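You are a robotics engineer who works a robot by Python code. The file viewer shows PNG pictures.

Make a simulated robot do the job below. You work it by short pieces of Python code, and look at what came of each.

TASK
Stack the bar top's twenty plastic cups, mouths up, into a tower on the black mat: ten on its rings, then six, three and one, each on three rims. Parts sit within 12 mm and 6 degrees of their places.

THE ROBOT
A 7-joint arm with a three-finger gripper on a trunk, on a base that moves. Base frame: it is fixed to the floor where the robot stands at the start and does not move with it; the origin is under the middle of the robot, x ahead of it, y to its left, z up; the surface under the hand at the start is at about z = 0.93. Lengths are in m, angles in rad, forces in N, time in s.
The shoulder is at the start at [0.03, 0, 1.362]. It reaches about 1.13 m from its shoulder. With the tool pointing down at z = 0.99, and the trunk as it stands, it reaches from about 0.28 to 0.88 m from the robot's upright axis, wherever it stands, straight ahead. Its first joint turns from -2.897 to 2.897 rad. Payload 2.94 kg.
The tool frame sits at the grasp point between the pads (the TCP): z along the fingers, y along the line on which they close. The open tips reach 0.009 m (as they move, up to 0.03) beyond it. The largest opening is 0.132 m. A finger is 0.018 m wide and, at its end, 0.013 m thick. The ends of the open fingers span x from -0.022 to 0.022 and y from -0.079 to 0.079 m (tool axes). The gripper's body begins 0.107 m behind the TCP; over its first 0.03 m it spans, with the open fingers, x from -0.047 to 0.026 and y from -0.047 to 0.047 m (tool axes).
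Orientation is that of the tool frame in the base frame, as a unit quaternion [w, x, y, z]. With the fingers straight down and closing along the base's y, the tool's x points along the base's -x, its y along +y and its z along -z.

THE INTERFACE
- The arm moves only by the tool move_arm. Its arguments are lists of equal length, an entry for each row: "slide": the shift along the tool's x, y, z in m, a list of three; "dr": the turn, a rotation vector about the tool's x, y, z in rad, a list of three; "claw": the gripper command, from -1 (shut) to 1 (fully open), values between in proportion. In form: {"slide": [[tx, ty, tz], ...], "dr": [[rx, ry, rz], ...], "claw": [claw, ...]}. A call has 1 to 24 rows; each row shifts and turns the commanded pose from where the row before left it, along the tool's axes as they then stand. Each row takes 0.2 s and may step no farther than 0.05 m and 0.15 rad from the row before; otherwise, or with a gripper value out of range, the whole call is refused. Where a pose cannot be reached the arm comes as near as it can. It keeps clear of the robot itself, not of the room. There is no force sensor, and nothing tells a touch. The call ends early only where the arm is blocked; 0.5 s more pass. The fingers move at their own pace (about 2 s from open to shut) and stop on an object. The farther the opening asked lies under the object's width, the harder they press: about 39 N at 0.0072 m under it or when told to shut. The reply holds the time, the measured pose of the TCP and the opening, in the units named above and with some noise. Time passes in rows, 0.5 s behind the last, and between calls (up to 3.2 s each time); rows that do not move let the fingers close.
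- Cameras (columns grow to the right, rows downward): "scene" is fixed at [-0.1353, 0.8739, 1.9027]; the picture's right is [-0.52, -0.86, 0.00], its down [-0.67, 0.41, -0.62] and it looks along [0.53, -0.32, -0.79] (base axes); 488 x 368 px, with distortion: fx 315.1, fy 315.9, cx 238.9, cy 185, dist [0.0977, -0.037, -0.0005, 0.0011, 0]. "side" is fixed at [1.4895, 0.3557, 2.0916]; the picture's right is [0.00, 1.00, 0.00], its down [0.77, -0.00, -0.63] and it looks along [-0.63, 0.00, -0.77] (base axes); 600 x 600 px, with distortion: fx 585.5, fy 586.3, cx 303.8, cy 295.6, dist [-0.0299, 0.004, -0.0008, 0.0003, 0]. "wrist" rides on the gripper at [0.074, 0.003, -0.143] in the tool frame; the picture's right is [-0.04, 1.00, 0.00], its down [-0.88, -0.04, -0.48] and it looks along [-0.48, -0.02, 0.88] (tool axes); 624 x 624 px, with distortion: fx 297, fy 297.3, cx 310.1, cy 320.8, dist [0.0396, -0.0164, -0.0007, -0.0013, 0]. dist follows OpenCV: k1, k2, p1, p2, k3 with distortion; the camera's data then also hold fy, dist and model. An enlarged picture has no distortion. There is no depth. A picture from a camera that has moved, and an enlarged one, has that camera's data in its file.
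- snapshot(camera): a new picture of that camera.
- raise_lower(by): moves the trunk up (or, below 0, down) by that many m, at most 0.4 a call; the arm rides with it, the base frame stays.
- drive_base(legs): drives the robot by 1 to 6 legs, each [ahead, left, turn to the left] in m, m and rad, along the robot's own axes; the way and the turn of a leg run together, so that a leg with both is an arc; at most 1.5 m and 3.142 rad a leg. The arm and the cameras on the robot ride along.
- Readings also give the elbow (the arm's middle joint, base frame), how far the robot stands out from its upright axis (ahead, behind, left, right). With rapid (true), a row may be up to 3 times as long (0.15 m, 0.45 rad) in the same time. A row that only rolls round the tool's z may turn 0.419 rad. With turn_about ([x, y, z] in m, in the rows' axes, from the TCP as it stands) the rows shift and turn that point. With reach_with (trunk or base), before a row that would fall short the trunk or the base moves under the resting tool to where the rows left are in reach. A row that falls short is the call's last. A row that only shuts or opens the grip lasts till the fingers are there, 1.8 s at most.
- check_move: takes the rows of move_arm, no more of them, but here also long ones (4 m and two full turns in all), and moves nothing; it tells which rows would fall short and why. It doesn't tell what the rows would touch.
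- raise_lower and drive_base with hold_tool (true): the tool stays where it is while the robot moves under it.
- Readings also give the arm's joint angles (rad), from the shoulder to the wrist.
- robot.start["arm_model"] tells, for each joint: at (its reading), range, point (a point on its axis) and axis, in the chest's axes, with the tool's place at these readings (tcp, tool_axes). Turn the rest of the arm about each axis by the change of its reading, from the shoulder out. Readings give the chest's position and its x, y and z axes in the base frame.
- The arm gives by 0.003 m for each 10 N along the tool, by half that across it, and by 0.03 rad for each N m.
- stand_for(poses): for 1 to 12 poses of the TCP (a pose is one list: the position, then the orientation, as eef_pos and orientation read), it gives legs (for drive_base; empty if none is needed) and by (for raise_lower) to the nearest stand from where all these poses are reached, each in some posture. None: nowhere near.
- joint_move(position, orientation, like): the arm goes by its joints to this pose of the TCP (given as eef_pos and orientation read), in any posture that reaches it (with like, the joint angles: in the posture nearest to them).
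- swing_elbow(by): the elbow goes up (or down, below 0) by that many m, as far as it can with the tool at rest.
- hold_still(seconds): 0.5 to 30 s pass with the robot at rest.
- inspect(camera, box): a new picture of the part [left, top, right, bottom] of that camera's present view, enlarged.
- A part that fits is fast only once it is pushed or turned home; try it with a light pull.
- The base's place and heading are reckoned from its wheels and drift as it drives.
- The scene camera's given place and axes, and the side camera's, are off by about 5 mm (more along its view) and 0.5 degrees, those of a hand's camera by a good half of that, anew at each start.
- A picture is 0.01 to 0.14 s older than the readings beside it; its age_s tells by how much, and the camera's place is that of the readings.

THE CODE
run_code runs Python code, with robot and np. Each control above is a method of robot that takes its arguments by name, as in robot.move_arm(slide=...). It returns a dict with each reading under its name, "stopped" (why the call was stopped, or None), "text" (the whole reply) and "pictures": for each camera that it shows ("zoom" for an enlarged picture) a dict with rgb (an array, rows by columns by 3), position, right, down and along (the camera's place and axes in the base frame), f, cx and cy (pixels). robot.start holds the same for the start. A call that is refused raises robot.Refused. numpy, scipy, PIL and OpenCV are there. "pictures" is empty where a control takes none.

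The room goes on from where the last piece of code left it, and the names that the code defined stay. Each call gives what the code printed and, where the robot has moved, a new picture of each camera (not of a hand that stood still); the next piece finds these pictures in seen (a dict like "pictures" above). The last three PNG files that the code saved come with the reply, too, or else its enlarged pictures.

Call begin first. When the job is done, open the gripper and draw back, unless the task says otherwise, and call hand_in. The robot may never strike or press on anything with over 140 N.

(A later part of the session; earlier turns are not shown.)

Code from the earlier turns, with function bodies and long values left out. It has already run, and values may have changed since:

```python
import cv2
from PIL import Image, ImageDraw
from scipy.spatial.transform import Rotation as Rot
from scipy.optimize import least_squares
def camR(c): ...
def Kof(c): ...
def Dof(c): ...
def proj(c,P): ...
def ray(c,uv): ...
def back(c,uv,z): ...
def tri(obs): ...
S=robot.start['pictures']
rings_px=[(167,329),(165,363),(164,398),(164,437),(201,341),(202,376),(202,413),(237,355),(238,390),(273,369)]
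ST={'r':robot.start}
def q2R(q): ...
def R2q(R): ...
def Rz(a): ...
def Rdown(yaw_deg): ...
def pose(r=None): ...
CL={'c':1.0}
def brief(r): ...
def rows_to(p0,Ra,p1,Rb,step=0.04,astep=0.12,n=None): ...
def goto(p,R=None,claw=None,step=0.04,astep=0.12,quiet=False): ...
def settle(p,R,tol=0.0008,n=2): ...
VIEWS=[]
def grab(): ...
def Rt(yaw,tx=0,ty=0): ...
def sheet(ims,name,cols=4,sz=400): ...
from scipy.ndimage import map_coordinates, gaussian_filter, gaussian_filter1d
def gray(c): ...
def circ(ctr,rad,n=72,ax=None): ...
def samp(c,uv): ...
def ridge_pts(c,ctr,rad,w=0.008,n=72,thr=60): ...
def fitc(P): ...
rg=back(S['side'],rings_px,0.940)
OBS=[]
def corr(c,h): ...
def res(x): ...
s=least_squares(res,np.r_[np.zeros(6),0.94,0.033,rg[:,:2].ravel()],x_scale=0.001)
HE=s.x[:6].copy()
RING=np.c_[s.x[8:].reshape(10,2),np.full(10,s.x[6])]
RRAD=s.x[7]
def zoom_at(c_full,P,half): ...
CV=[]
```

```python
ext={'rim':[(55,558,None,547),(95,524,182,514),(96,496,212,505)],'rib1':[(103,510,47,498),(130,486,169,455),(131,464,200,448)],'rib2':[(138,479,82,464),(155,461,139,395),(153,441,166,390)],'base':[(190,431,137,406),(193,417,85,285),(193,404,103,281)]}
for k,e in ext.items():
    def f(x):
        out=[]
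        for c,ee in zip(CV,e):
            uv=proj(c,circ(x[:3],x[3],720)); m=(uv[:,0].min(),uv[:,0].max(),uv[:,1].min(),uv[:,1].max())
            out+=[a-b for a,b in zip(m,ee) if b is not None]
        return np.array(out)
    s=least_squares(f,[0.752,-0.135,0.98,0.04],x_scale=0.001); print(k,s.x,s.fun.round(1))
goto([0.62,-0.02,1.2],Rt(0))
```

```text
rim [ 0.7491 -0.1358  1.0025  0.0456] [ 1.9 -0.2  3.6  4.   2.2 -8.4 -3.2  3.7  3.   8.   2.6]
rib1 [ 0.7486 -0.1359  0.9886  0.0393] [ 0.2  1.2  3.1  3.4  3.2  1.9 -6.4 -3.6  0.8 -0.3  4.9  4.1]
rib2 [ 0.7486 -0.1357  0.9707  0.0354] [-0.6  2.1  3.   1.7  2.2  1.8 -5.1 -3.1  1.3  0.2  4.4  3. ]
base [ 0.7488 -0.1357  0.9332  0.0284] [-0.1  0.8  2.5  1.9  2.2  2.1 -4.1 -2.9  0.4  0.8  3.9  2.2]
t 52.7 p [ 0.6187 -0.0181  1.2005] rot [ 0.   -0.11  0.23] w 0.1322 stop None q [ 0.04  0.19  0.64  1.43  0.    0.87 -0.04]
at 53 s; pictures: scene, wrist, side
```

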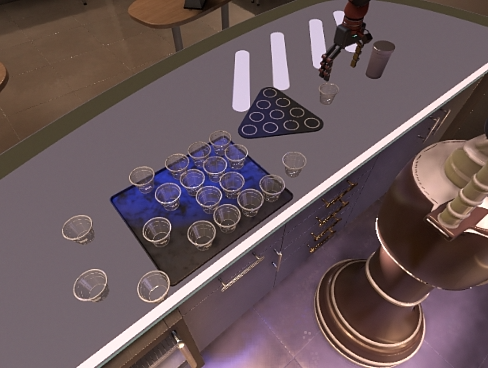

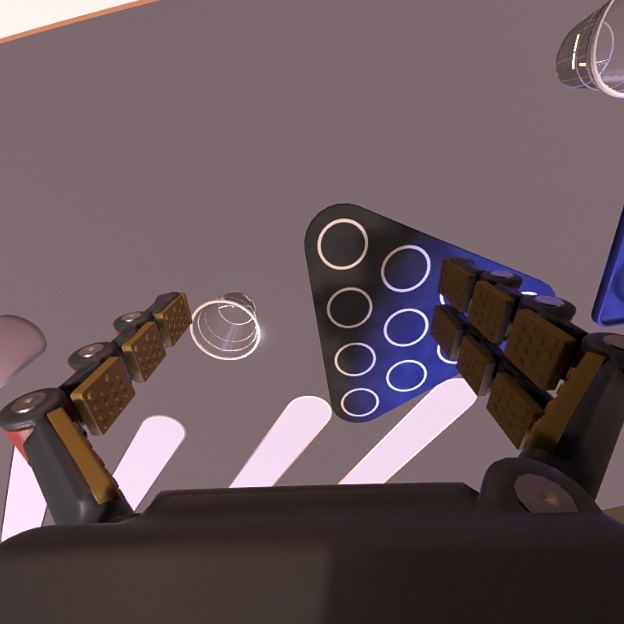

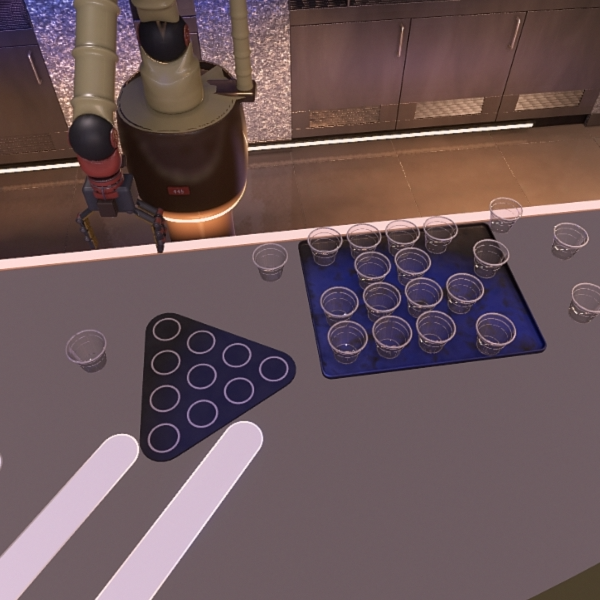

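```python
def claw(cv,n=1):
    CL['c']=cv
    r=robot.move_arm(slide=[[0,0,0]]*n,dr=[[0,0,0]]*n,claw=[cv]*n); ST['r']=r; return r
def w2c(w): return float(np.clip(2*w/0.132-1,-1,1))
def zoom_fixed(cam,P,half):
    c=S[cam]; uv=proj(c,P)[0]; H,W=c['rgb'].shape[:2]
    l=int(np.clip(uv[0]-half,0,W-2*half)); t=int(np.clip(uv[1]-half,0,H-2*half))
    return dict(robot.inspect(camera=cam,box=[l,t,l+2*half,t+2*half])['pictures']['zoom'])
goto([0.86,0.2,1.30],Rt(0,0,-50))
GV=[];GW=[]
for w in [0.132,0.104,0.092,0.06,0.02,0.0]:
    r=claw(w2c(w)); r=robot.hold_still(seconds=1.0); ST['r']=r; p,R=pose()
    z=zoom_fixed('side',p-0.04*R[:,2],60); z['tp'],z['tR'],z['w']=p,R,r['grip_width']; GV.append(z); print(w,r['grip_width'],p)
    GW.append(grab())
def mark(z):
    im=Image.fromarray(z['rgb']); d=ImageDraw.Draw(im); p,R=z['tp'],z['tR']
    for zz in np.arange(-0.10,0.031,0.01):
        uv=proj(z,[p+R@[0,-0.004,zz],p+R@[0,0.004,zz]]); d.line(uv.ravel().tolist(),fill=(0,255,0) if abs(zz)>1e-6 else (255,0,0))
    for yy in np.arange(-0.08,0.081,0.01):
        uv=proj(z,[p+R@[0,yy,0.036],p+R@[0,yy,0.04]]); d.line(uv.ravel().tolist(),fill=(0,255,0))
    return np.array(im)
sheet([mark(z) for z in GV],'g.png',3,600)
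sheet([z['rgb'] for z in GW],'gw.png',3,500)
```

```text
t 55.7 p [0.8617 0.2005 1.2992] rot [  0.   -50.05  -0.12] w 0.1322 stop None q [-0.31  0.22  0.9   0.96 -0.87  0.31  1.04]
0.132 0.1322 [0.8607 0.1993 1.3012]
0.104 0.104 [0.8605 0.1994 1.3013]
0.092 0.0922 [0.86   0.1995 1.3005]
0.06 0.0602 [0.8598 0.1996 1.3005]
0.02 0.0201 [0.8593 0.1996 1.2997]
0.0 0.0 [0.8605 0.1995 1.3006]
at 71 s; pictures: scene, wrist, side, g.png, gw.png
```

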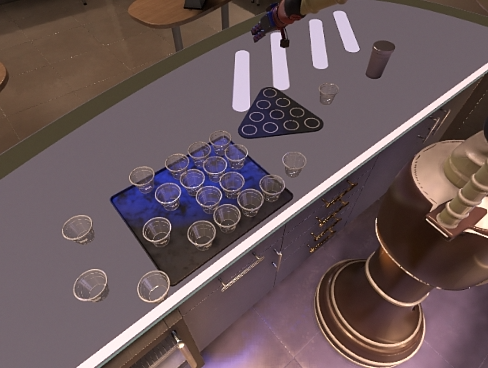

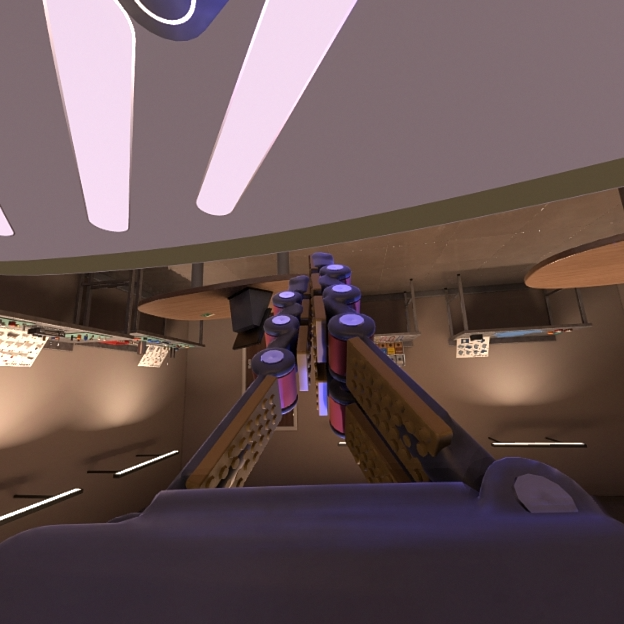

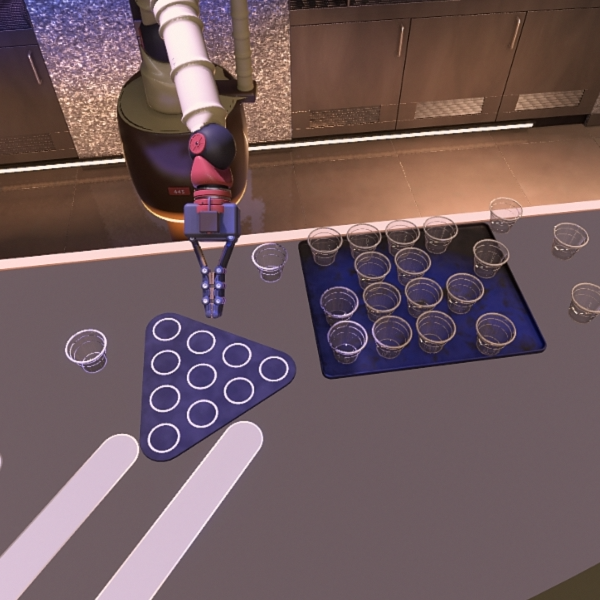

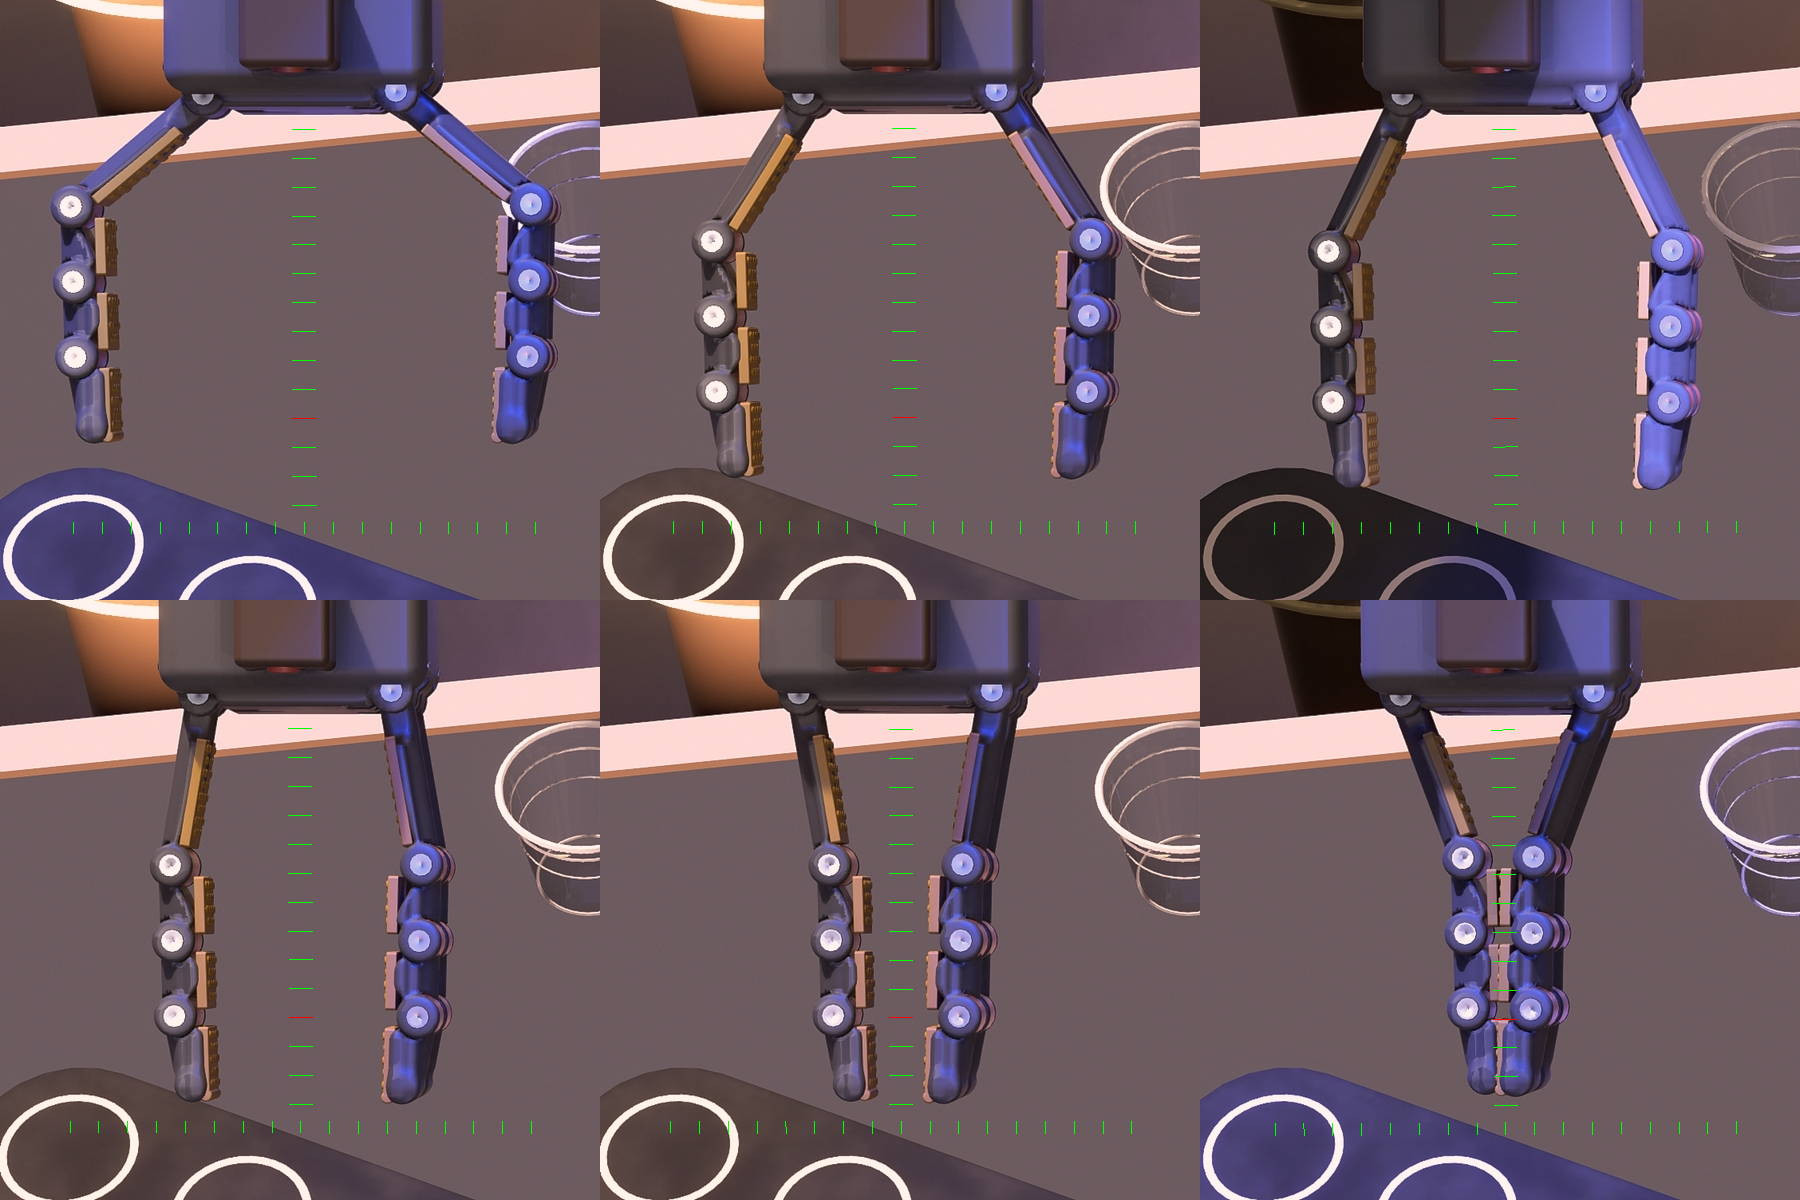

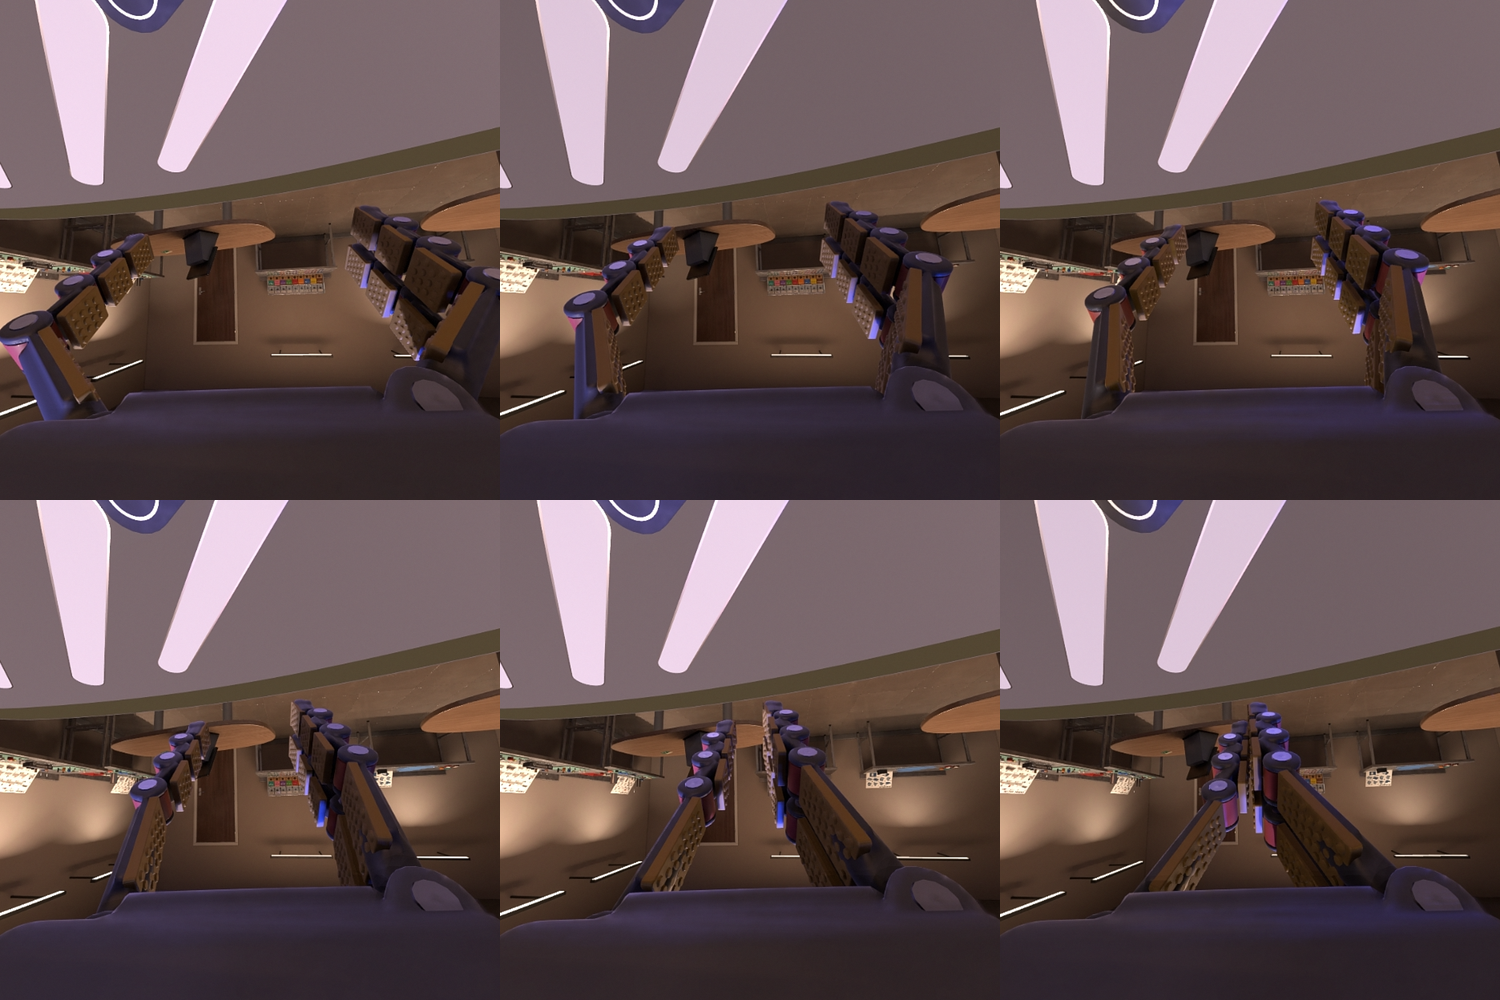

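```python
claw(1.0)
goto([0.55,0.10,1.25],Rt(0))
z1=dict(robot.inspect(camera='scene',box=[240,120,488,368])['pictures']['zoom'])
for tgt in [(0.9426,0.0573,1.02),(0.8854,0.1342,1.02)]:
    print(robot.stand_for(poses=[list(tgt)+R2q(Rt(0))]))
goto([0.42,0.10,1.25],Rt(0,0,35))
```

```text
t 75.6 p [0.5497 0.0999 1.2493] rot [ 0.   -0.11  0.  ] w 0.132 stop None q [-0.19  0.02  0.63  1.58  0.    0.91  0.19]
{'stopped': None, 'text': 'legs: None\nby: None', 'legs': None, 'by': None, 'pictures': {}}
{'stopped': None, 'text': 'legs: [[0.075, 0.075, 0.0]]\nby: 0.0', 'legs': [[0.075, 0.075, 0.0]], 'by': 0.0, 'pictures': {}}
t 77.9 p [0.4203 0.1009 1.2501] rot [ 0.   35.28 -0.23] w 0.132 stop None q [-0.18  0.16  0.58  1.58  0.11  1.43  0.14]
at 78 s; pictures: scene, wrist, side, 108_zoom.png
```

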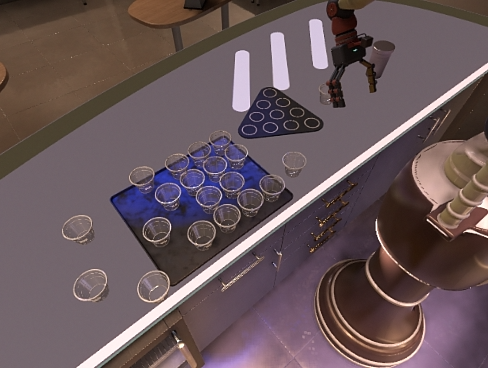

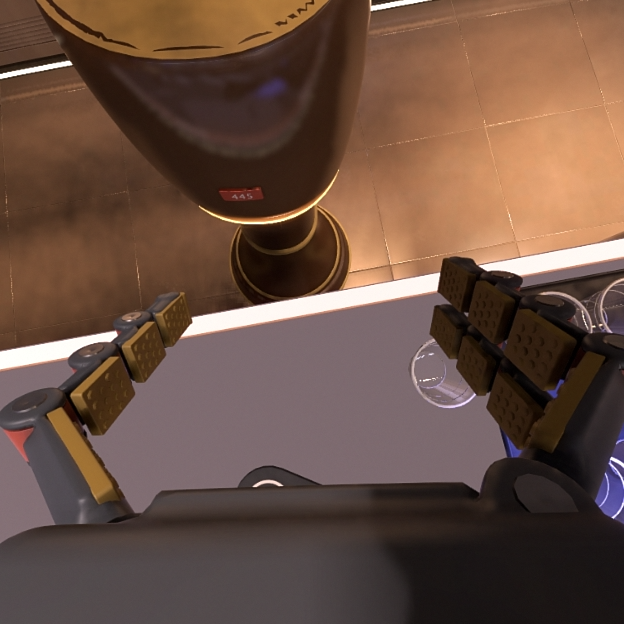

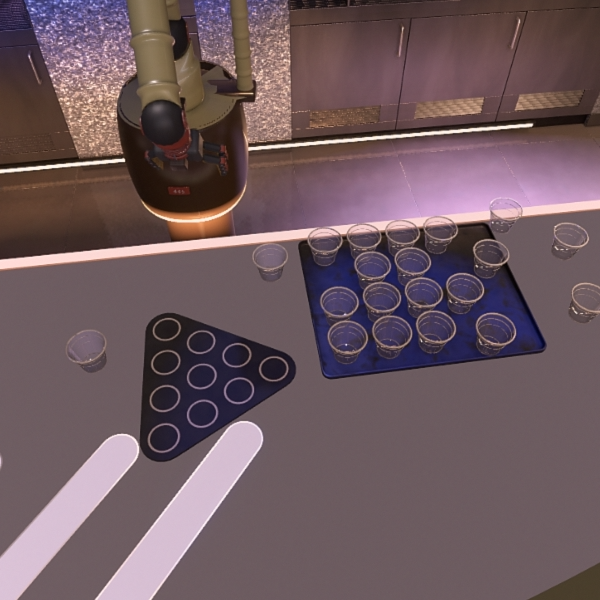

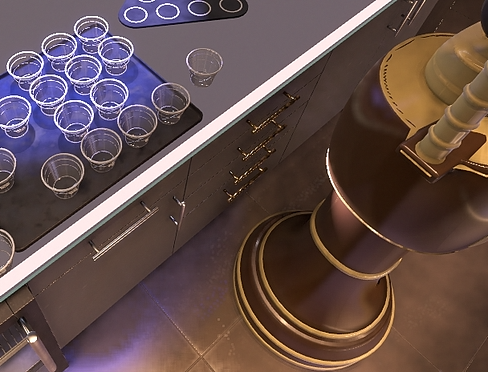

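```python
c=corr(grab(),HE)
E=back(c,[(0,352),(310,296),(620,240)],0.933); print('edge',E)
def edge_dist(x,y):
    a=np.array([0.3744,-0.1416]) if False else E[0,:2]; b=E[2,:2]; t=(b-a)/np.linalg.norm(b-a); n=np.array([t[1],-t[0]]); return (a-np.array([x,y]))@n, np.degrees(np.arctan2(n[1],n[0]))
print(edge_dist(0,0), edge_dist(0.9426,0.0573))
for zz in [0,0.1]:
    P=back(z1,[(175,256),(68,360),(280,165)],zz); print(zz,P,[edge_dist(*p[:2])[0] for p in P])
im=Image.fromarray(z1['rgb']).resize((976,744)); d=ImageDraw.Draw(im)
for zz,rr in [(0.0,0.27),(0.04,0.27),(1.1,0.2),(0.8,0.2)]:
    uv=proj(z1,circ([0,0,zz],rr,90))*2; d.line(uv.ravel().tolist(),fill=(0,255,0))
im.save('a.png')
p0,Ra=pose()
for x in [0.86,0.87,0.88,0.89]:
    sl,dr=rows_to(p0,Ra,np.array([x,0.0,1.02]),Rt(0),n=2)
    print(x,robot.check_move(slide=sl,dr=dr,claw=[1,1])['text'])
```

```text
edge [[ 0.4178 -0.394   0.933 ]
 [ 0.3487  0.0961  0.933 ]
 [ 0.2824  0.5863  0.933 ]]
(np.float64(0.35997762792433136), np.float64(7.8658833935605355)) (np.float64(-0.5815953456726048), np.float64(7.8658833935605355))
0 [[ 0.3542  0.3215  0.    ]
 [ 0.2444  0.8571  0.    ]
 [ 0.4512 -0.3257  0.    ]] [np.float64(-0.03483893845499844), np.float64(0.0006125486703771408), np.float64(-0.04243932755620493)]
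0.1 [[ 0.3284  0.3505  0.1   ]
 [ 0.2244  0.8579  0.1   ]
 [ 0.4204 -0.2626  0.1   ]] [np.float64(-0.01333022971041716), np.float64(0.020258037405215656), np.float64(-0.020531165976115935)]
0.86 every row is in reach
0.87 every row is in reach
0.88 every row is in reach
0.89 every row is in reach
at 78 s; pictures: scene, wrist, side, a.png
```

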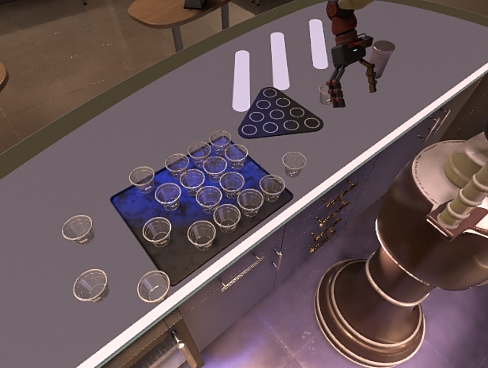

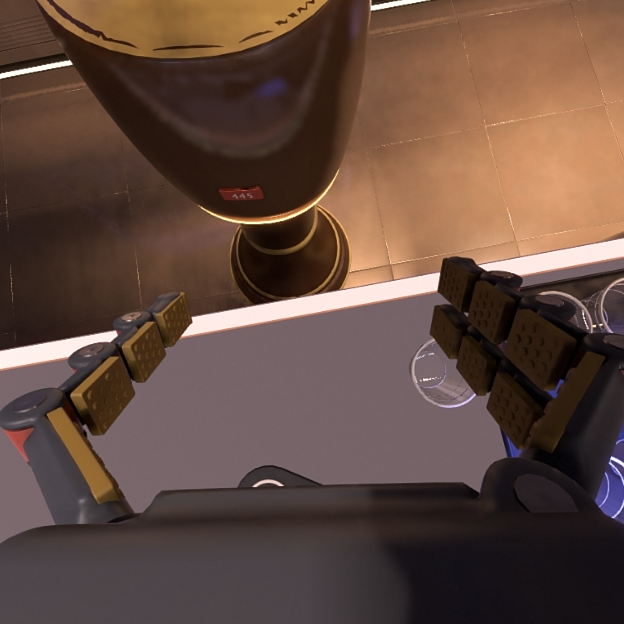

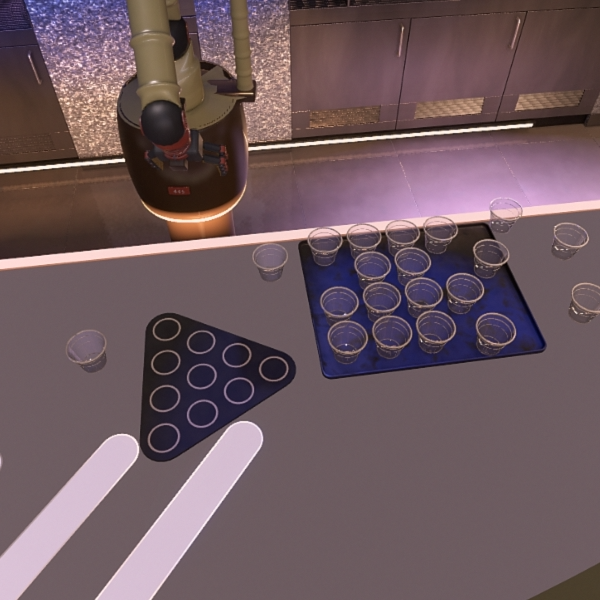

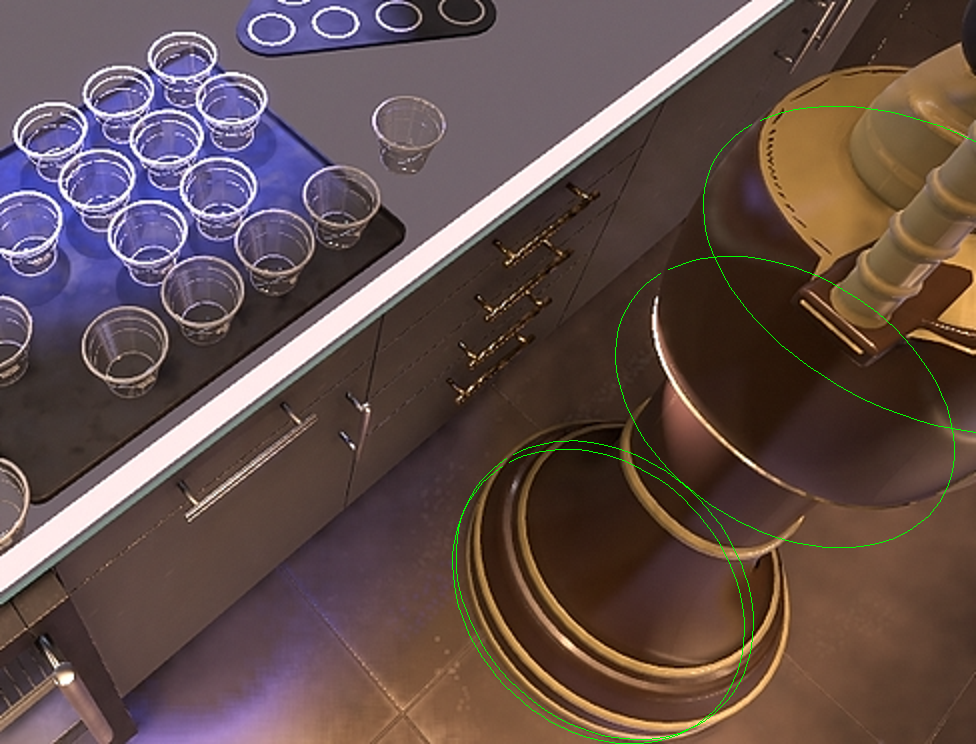

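```python
goto([0.66,0.08,1.22],Rt(0))
r=robot.drive_base(legs=[[0.066,0.03,0.0]]); ST['r']=r; print(r['text'])
def ring_fix(c,idx=range(10),freez=True,ring=None):
    ring=RING if ring is None else ring
    obs=[]
    for j in idx:
        ctr=ring[j].copy(); ok=True
        for it,w in enumerate([0.016,0.010,0.008]):
            P=ridge_pts(c,ctr,RRAD,w)
            if len(P)<30: ok=False;break
            xy,r_,e=fitc(P); ctr[:2]=xy
        if ok and len(P)>=60 and e.std()<0.0005: obs.append((j,proj(c,P)))
    def mv(x): 
        Q=(ring-ring[5])@Rz(x[3]).T+ring[5]+x[:3]; return Q
    def f(x):
        Q=mv(x); return np.concatenate([np.hypot(*(back(c,uv,Q[j,2])[:,:2]-Q[j,:2]).T)-RRAD for j,uv in obs])*1000
    s=least_squares(f,np.zeros(4),x_scale=0.001); print('rings',len(obs),'shift',s.x*1000,'rms',np.sqrt(np.mean(s.fun**2)).round(3))
    return mv(s.x)
RING0=RING.copy(); Qs=[]
for p,R in [([0.76,0.12,1.15],Rt(0)),([0.78,0.08,1.15],Rt(70)),([0.78,0.17,1.15],Rt(-70))]:
    goto(p,R); Qs.append(ring_fix(corr(grab(),HE)))
```

```text
t 80.4 p [0.6586 0.08   1.222 ] rot [0.11 0.   0.  ] w 0.132 stop None q [-0.12  0.3   0.55  1.32  0.    0.96  0.12]
t: 82.1
eef_pos: [0.7256, 0.1111, 1.2203]
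orientation: [-0.001, 0.0, 1.0, 0.0]
grip_width: 0.132
joint angles: [-0.126, 0.304, 0.55, 1.318, 0.002, 0.965, 0.124]
elbow: [0.3596, 0.0616, 1.6897]
trunk travel left (down, up): [-0.427, 0.113]
robot x, y, heading: [0.066, 0.0285, -0.006]
stands out: [0.715, 0.29, 0.286, 0.27]
chest position: [0.0738, 0.0321, 1.3628]
chest axes: [[1.0, -0.0002, -0.006], [0.0001, 1.0, -0.002], [0.006, 0.002, 1.0]]
t 83.8 p [0.7628 0.1184 1.1483] rot [0.11 0.   0.  ] w 0.132 stop None q [-0.13  0.47  0.56  1.21  0.    0.9   0.13]
rings 10 shift [-1.0775 -0.3063  0.6277 -0.4903] rms 0.113
t 87.7 p [0.7763 0.0809 1.1542] rot [-0.12  0.12 70.05] w 0.132 stop None q [-0.08  0.49  0.53  1.18 -0.    0.92 -1.14]
rings 10 shift [-1.9522  0.1129 -0.6107  1.7841] rms 0.126
t 92.8 p [0.7802 0.1695 1.1498] rot [  0.24  -0.24 -70.05] w 0.132 stop None q [-0.2   0.54  0.51  1.15  0.    0.93  1.42]
rings 9 shift [-1.0619  0.3304 -0.4329  0.9333] rms 0.104
at 93 s; pictures: scene, wrist, side
```

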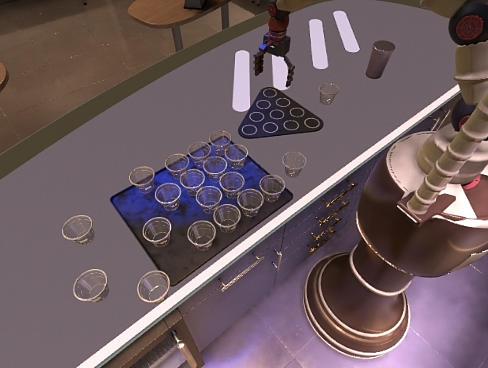

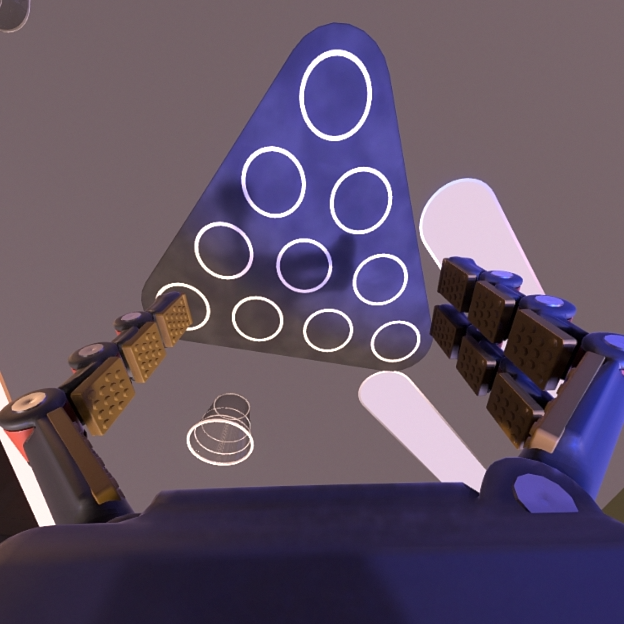

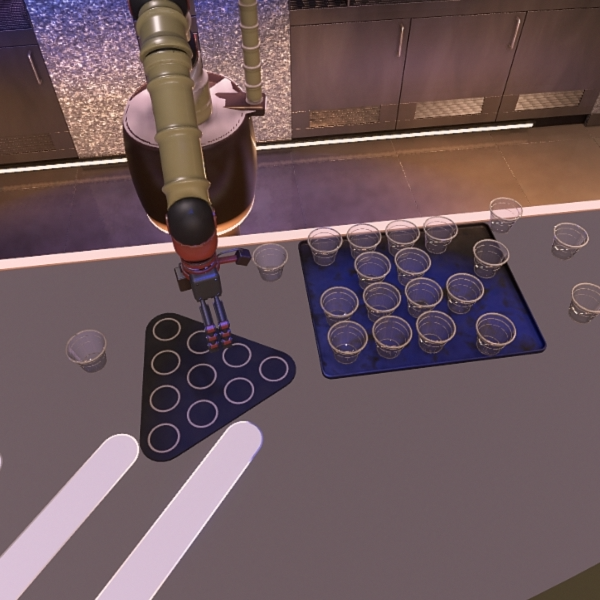

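```python
RING=np.mean(Qs,0)
MODEL=[[0.0440,0.0700],[0.0393,0.0555],[0.0354,0.0376],[0.0276,0.001]]
def tipz(w): return 0.009-0.0402+np.sqrt(0.06**2-(w/2+0.0115-0.033)**2)
def hand_mask(c):
    H,W=c['rgb'].shape[:2]; m=np.zeros((H,W),np.uint8)
    if 'tp' not in c: return m
    w=c['w']; p,R=c['tp'],c['tR']; t=tipz(w)
    def hull(pts):
        uv=proj(c,p+np.array(pts)@R.T); cv2.fillConvexPoly(m,cv2.convexHull(np.clip(uv,-3000,3000).astype(np.int32)),1)
    for sg,hx in [(-1,0.0105),(1,0.0235)]:
        hull([[x,sg*y,z] for x in (-hx,hx) for y,z in [(w/2-0.001,t+0.001),(w/2+0.014,t+0.001),(w/2+0.021,t-0.028),(w/2+0.022,t-0.088),(w/2-0.001,t-0.088)]])
        hull([[x,sg*y,z] for x in (-hx,hx) for y,z in [(w/2+0.02,t-0.082),(w/2-0.0,t-0.078),(0.024,-0.108),(0.043,-0.112)]])
    hull([[x,y,-0.107] for x in (-0.047,0.027) for y in (-0.047,0.047)])
    return m
def ridge_img(c,sig):
    key=('ri',round(sig,1))
    if key not in c:
        g=gray(c); k=int(2*round(2.2*sig)+1)
        th=g-cv2.morphologyEx(g,cv2.MORPH_OPEN,cv2.getStructuringElement(cv2.MORPH_ELLIPSE,(k,k)))
        c[key]=gaussian_filter(th,max(0.6,0.45*sig))
    return c[key]
def cup_axes(x): return Rot.from_rotvec([x[3],x[4],0]).as_matrix()
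def cup_circ(x,k,n,model=None):
    r,h=(model or MODEL)[k]; A=cup_axes(x); return circ(x[:3]+A[:,2]*h,r,n,A)
def visible(c,uv):
    if 'mask' not in c: c['mask']=hand_mask(c)
    H,W=c['mask'].shape; ok=(uv[:,0]>3)&(uv[:,0]<W-4)&(uv[:,1]>3)&(uv[:,1]<H-4)
    i=np.clip(uv.round().astype(int),0,[W-1,H-1]); return ok&(c['mask'][i[:,1],i[:,0]]==0)
def pxmm(c,P): return c['f']/((np.array(P)-c['position'])@camR(c)[2])*0.001
def cup_coarse(c,x,rng=0.015,st=0.0015):
    s=pxmm(c,x[:3]+[0,0,0.07]); I=np.minimum(ridge_img(c,max(1.5,2.0*s)),60); best=(-1,None)
    P=np.vstack([cup_circ(x,0,72),cup_circ(x,0,72),cup_circ(x,1,36)])
    for dx in np.arange(-rng,rng+1e-9,st):
        for dy in np.arange(-rng,rng+1e-9,st):
            uv=proj(c,P+[dx,dy,0]); v=visible(c,uv)
            if v.sum()<50: continue
            sc=map_coordinates(I,[uv[v,1],uv[v,0]],order=1).mean()
            if sc>best[0]: best=(sc,(dx,dy))
    x=x.copy()
    if best[1] is not None: x[:2]+=best[1]
    return x,best[0]
def cup_obs(c,x,wmm,ks,n=90,model=None):
    out=[]
    for k in ks:
        P=cup_circ(x,k,n,model); uv=proj(c,P); s=pxmm(c,P.mean(0))
        t=np.roll(uv,-1,0)-np.roll(uv,1,0); nn=np.c_[t[:,1],-t[:,0]]; nn/=np.linalg.norm(nn,axis=1)[:,None]
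        I=ridge_img(c,max(1.5,(2.0 if k==0 else 0.8)*s)); w=max(1.5,wmm*s); o=np.linspace(-w,w,25)
        Q=uv[:,None,:]+o[None,:,None]*nn[:,None,:]; V=map_coordinates(I,[Q[...,1],Q[...,0]],order=1)
        j=V.argmax(1); ok=visible(c,uv)&(j>0)&(j<24)&(V.max(1)>12)
        if k>0:
            for k2 in range(4):
                if k2==k: continue
                u2=proj(c,cup_circ(x,k2,360,model)); d=np.linalg.norm(uv[:,None]-u2[None],axis=2).min(1); ok&=d>(4.5 if k2==0 else 2.5)*s
        ii=np.where(ok)[0]; jj=j[ii]; a,b,cc=V[ii,jj-1],V[ii,jj],V[ii,jj+1]
        off=o[jj]+(o[1]-o[0])*0.5*(a-cc)/np.minimum(a-2*b+cc,-1e-6)
        out.append((k,ii,uv[ii]+off[:,None]*nn[ii],nn[ii],s))
    return out
def cup_res(c,x,obs,n=90,model=None):
    return np.concatenate([((proj(c,cup_circ(x,k,n,model))[ii]-q)*nn).sum(1)/s for k,ii,q,nn,s in obs])
def cup_fit(cs,x0,free=(0,1),ks=(0,1,2,3),rng=0.015,coarse=True):
    cs=cs if isinstance(cs,list) else [cs]
    x=np.array(list(x0)+[0]*(5-len(x0)),float); free=list(free); sc=None
    if coarse: x,sc=cup_coarse(cs[0],x,rng)
    for it,(wmm,kk) in enumerate([(4,(0,)),(3,(0,)),(2.5,ks),(1.8,ks),(1.5,ks)]):
        obs=[cup_obs(c,x,wmm,kk) for c in cs]; fr=[i for i in free if i<3 or it>=1]
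        def f(v):
            y=x.copy(); y[fr]=v; return np.concatenate([cup_res(c,y,o) for c,o in zip(cs,obs)])
        if sum(len(o[1]) for ob in obs for o in ob)<10: return x,dict(n=[0],rms=9,sc=sc)
        s=least_squares(f,x[fr],loss='cauchy',f_scale=0.4,x_scale=np.array([.001,.001,.001,.02,.02])[fr]); x[fr]=s.x
    return x,dict(n=[len(o[1]) for o in obs[0]],rms=round(float(np.median(np.abs(s.fun))*1.48),2),sc=None if sc is None else round(sc))
def draw(c,xs,name=None,scale=1.5,extra=None):
    im=Image.fromarray(c['rgb']); im=im.resize((int(im.width*scale),int(im.height*scale)),Image.BICUBIC); d=ImageDraw.Draw(im)
    for x in xs:
        x=np.array(list(x)+[0]*(5-len(x)),float)
        for k in range(4):
            uv=proj(c,cup_circ(x,k,48)); v=visible(c,uv)
            for u in (uv[v]+0.5)*scale-0.5: d.ellipse([u[0]-1,u[1]-1,u[0]+1,u[1]+1],fill=(0,255,0) if k==0 else (255,0,0))
    if extra is not None:
        for u in (proj(c,extra)+0.5)*scale-0.5: d.ellipse([u[0]-1,u[1]-1,u[0]+1,u[1]+1],fill=(0,255,255))
    if name: im.save(name)
    return np.array(im)
def look():
    c=corr(grab(),HE); c['w']=ST['r']['grip_width']; return c
xs=[]
for c in CV:
    x,inf=cup_fit(c,[0.7488,-0.1357,0.9325],free=(0,1,2,3,4)); print(x,inf); xs.append(x)
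goto([0.748,-0.136,1.09],Rt(0),claw=w2c(0.112))
c=look()
for fr in [(0,1),(0,1,2),(0,1,2,3,4)]:
    x,inf=cup_fit(c,[0.7488,-0.1357,0.9325],free=fr); print(x,inf)
a=draw(c,[x]); 
m=c['rgb'].copy(); m[c['mask']>0]//=2
sheet([a,m]+[draw(cc,[xx]) for cc,xx in zip(CV[:2],xs)],'a.png',2,800)
```

```text
[ 0.7482 -0.1361  0.9317  0.0008  0.0027] {'n': [90, 90, 90, 89], 'rms': 0.13, 'sc': 59}
[ 0.7493 -0.1365  0.9332 -0.      0.0052] {'n': [90, 42, 67, 70], 'rms': 0.24, 'sc': 57}
[ 0.7483 -0.1359  0.9311  0.0012  0.0015] {'n': [90, 62, 69, 65], 'rms': 0.27, 'sc': 59}
t 96.7 p [ 0.7485 -0.1335  1.0903] rot [ 0.   -0.11 -0.34] w 0.1122 stop None q [ 0.25  0.55  0.57  1.21  0.    0.81 -0.24]
[ 0.7474 -0.1365  0.9325  0.      0.    ] {'n': [90, 68, 68, 87], 'rms': 0.34, 'sc': 56}
[ 0.7478 -0.1366  0.9312  0.      0.    ] {'n': [90, 68, 69, 87], 'rms': 0.26, 'sc': 56}
[ 0.7476 -0.1366  0.9313 -0.001   0.004 ] {'n': [90, 67, 69, 87], 'rms': 0.21, 'sc': 56}
at 97 s; pictures: scene, wrist, side, a.png
```

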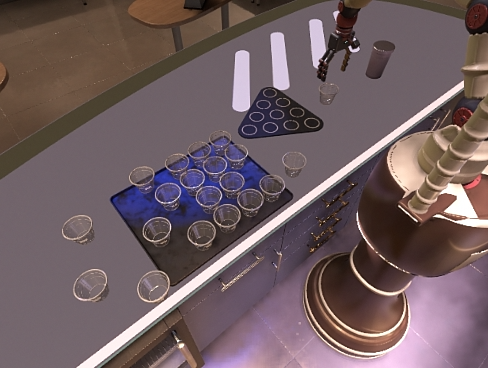

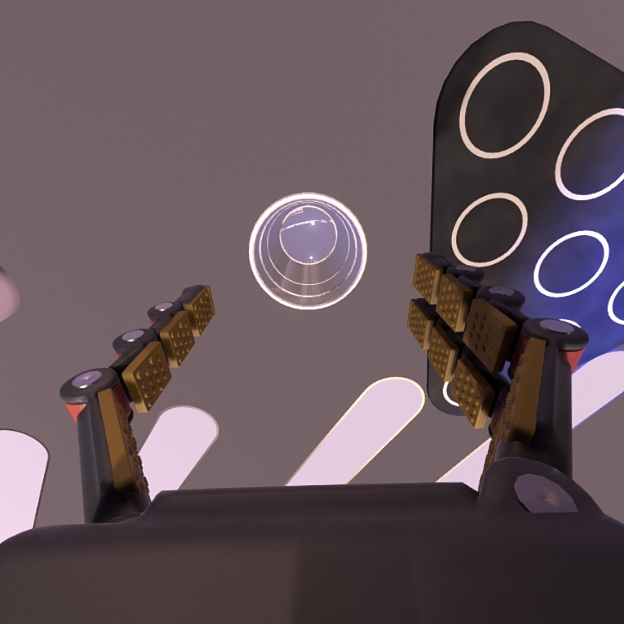

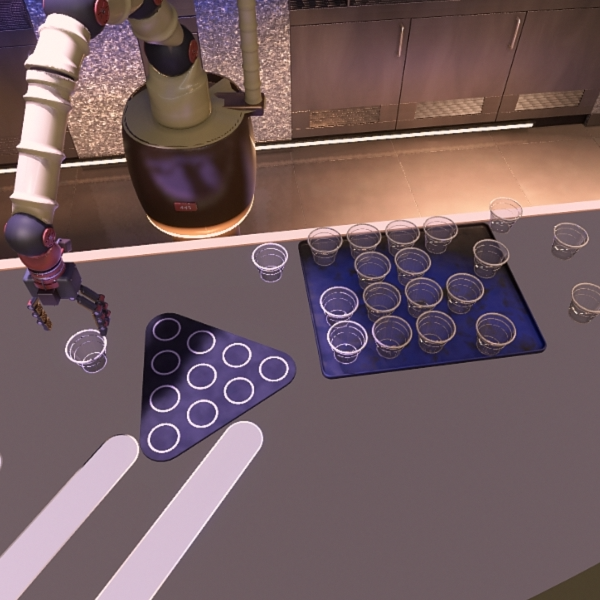

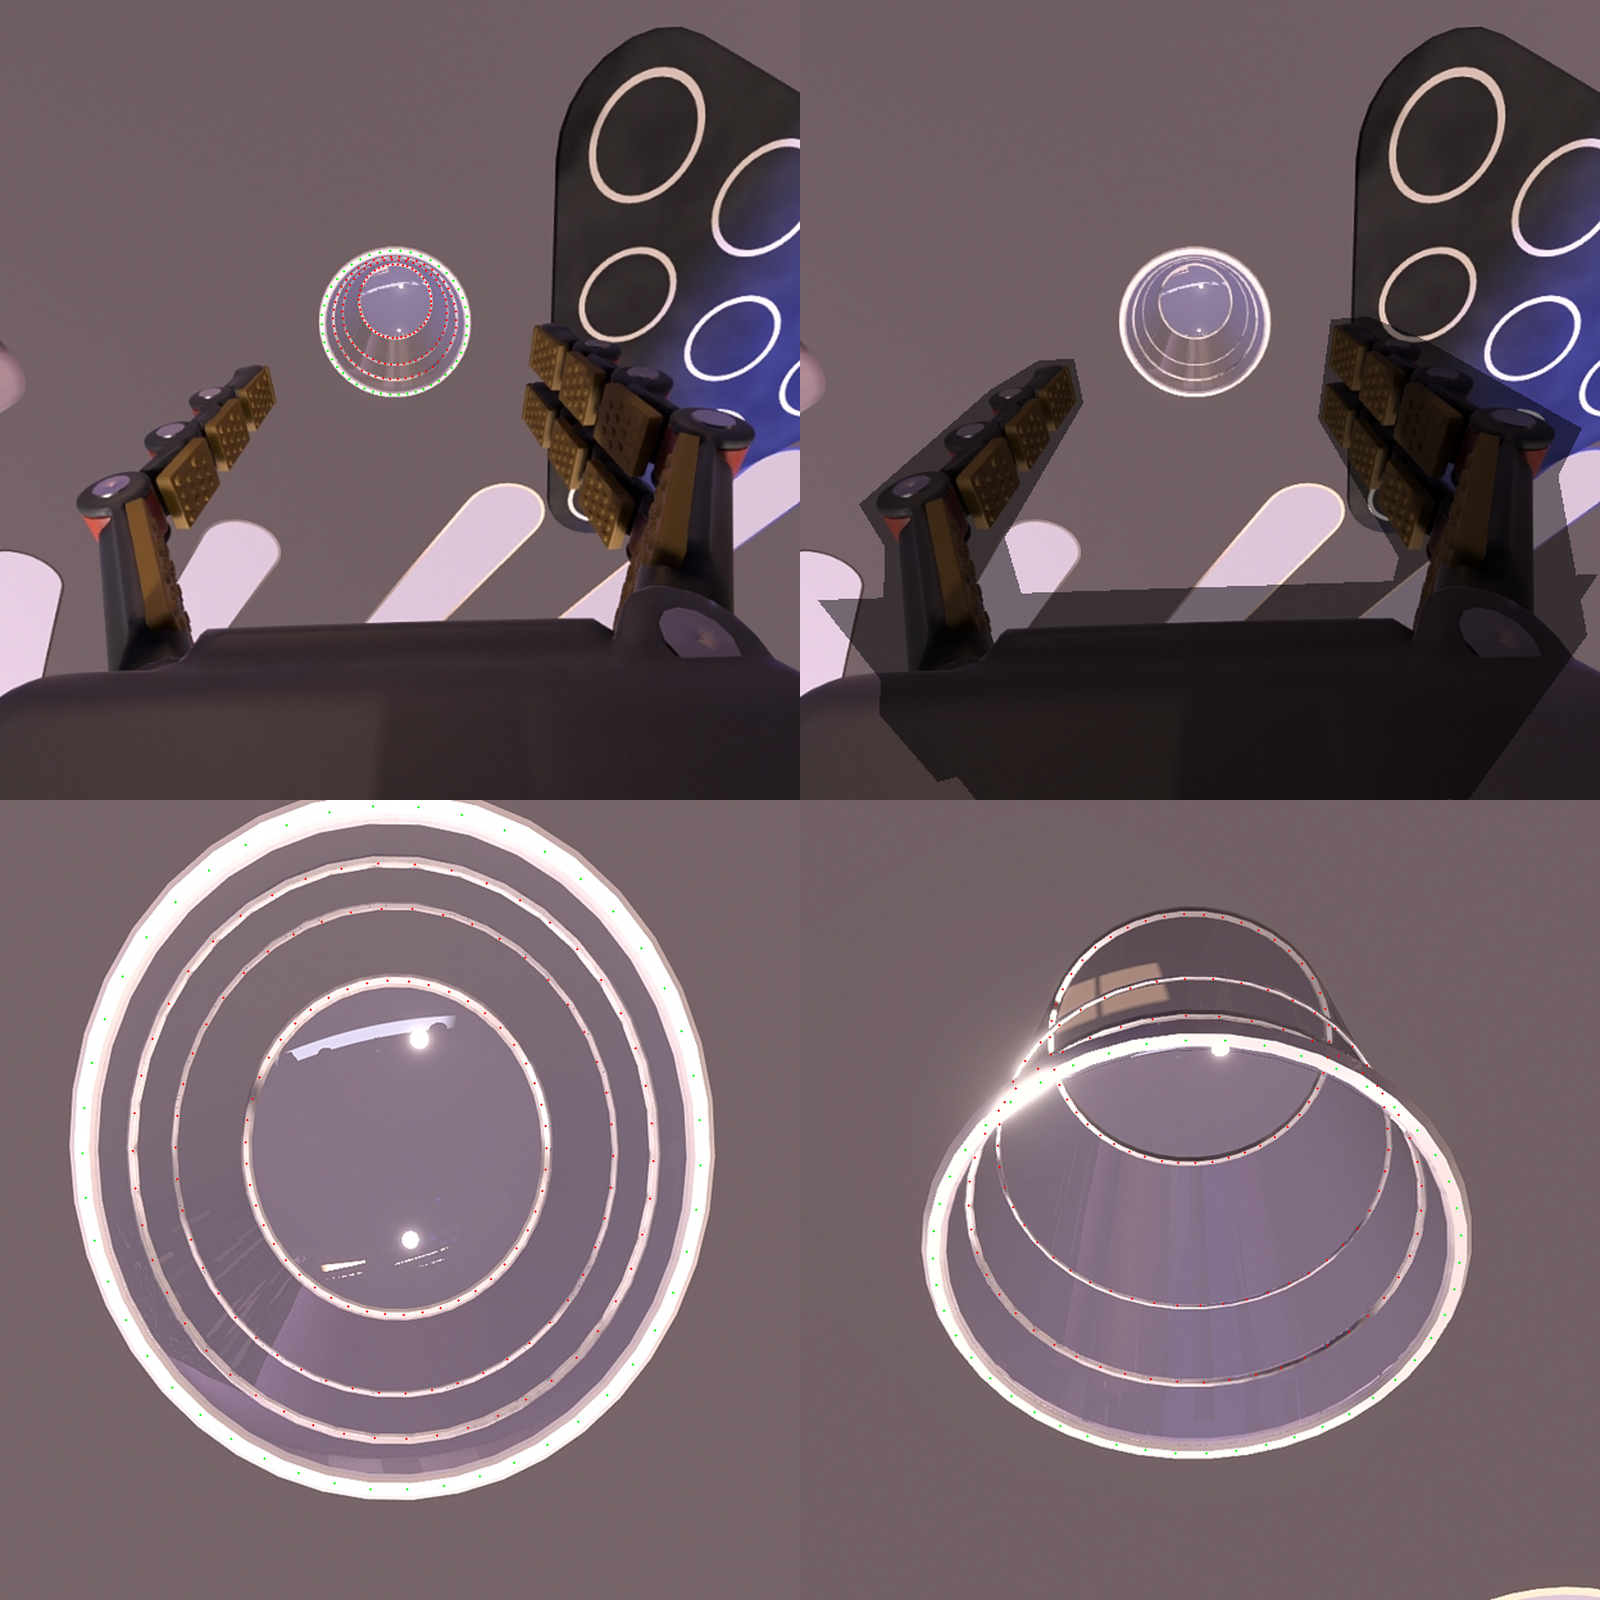

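```python
ZT=0.9315
R=Rt(0); tgt=np.array([x[0],x[1],x[2]+0.070+0.012])
goto(tgt+[0,0,0.03],R,step=0.02); settle(tgt+[0,0,0.03],R); brief(ST['r'])
goto(tgt,R,step=0.01); settle(tgt,R); brief(ST['r'])
c=look(); x1,inf=cup_fit(c,x,free=(0,1,2,3,4),rng=0.006); print(x1,inf)
for w in [0.098,0.094,0.0895]:
    r=claw(w2c(w),2); brief(r)
c=look(); x2,inf=cup_fit(c,x1,free=(0,1,2,3,4),rng=0.006); print(x2,inf,c['w'])
_=draw(c,[x2],'a.png')
_=zoom_fixed('side',tgt,50)
```

```text
t 98.4 p [ 0.7463 -0.1365  1.0423] rot [0.11 0.   0.  ] w 0.1122 stop None q [ 0.25  0.61  0.6   1.19  0.    0.74 -0.26]
t 99.5 p [ 0.7458 -0.1359  1.0454] rot [ 0.   -0.11  0.  ] w 0.1122 stop None q [ 0.25  0.6   0.6   1.19  0.    0.74 -0.26]
t 100.9 p [ 0.7476 -0.1382  1.0134] rot [-0.34  0.11  0.  ] w 0.1122 stop None q [ 0.25  0.66  0.6   1.16 -0.01  0.72 -0.25]
t 101.9 p [ 0.7475 -0.1357  1.0127] rot [ 0.11 -0.11  0.  ] w 0.1122 stop None q [ 0.25  0.66  0.6   1.16  0.    0.71 -0.26]
[ 0.7485 -0.1357  0.9314  0.0019  0.0042] {'n': [90, 68, 70, 71], 'rms': 0.2, 'sc': 57}
t 103.6 p [ 0.748  -0.1357  1.0127] rot [0.11 0.   0.  ] w 0.0982 stop None q [ 0.25  0.66  0.6   1.16  0.    0.72 -0.26]
t 104.3 p [ 0.7475 -0.136   1.0131] rot [0.23 0.   0.  ] w 0.0939 stop None q [ 0.25  0.66  0.6   1.16  0.    0.72 -0.26]
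t 105.1 p [ 0.7479 -0.137   1.0143] rot [0.23 0.34 0.  ] w 0.0891 stop None q [ 0.25  0.66  0.6   1.16  0.    0.72 -0.26]
[ 0.749  -0.1352  0.9295  0.0015  0.0055] {'n': [71, 69, 70, 74], 'rms': 0.4, 'sc': 56} 0.0897
at 106 s; pictures: scene, wrist, side, a.png
```

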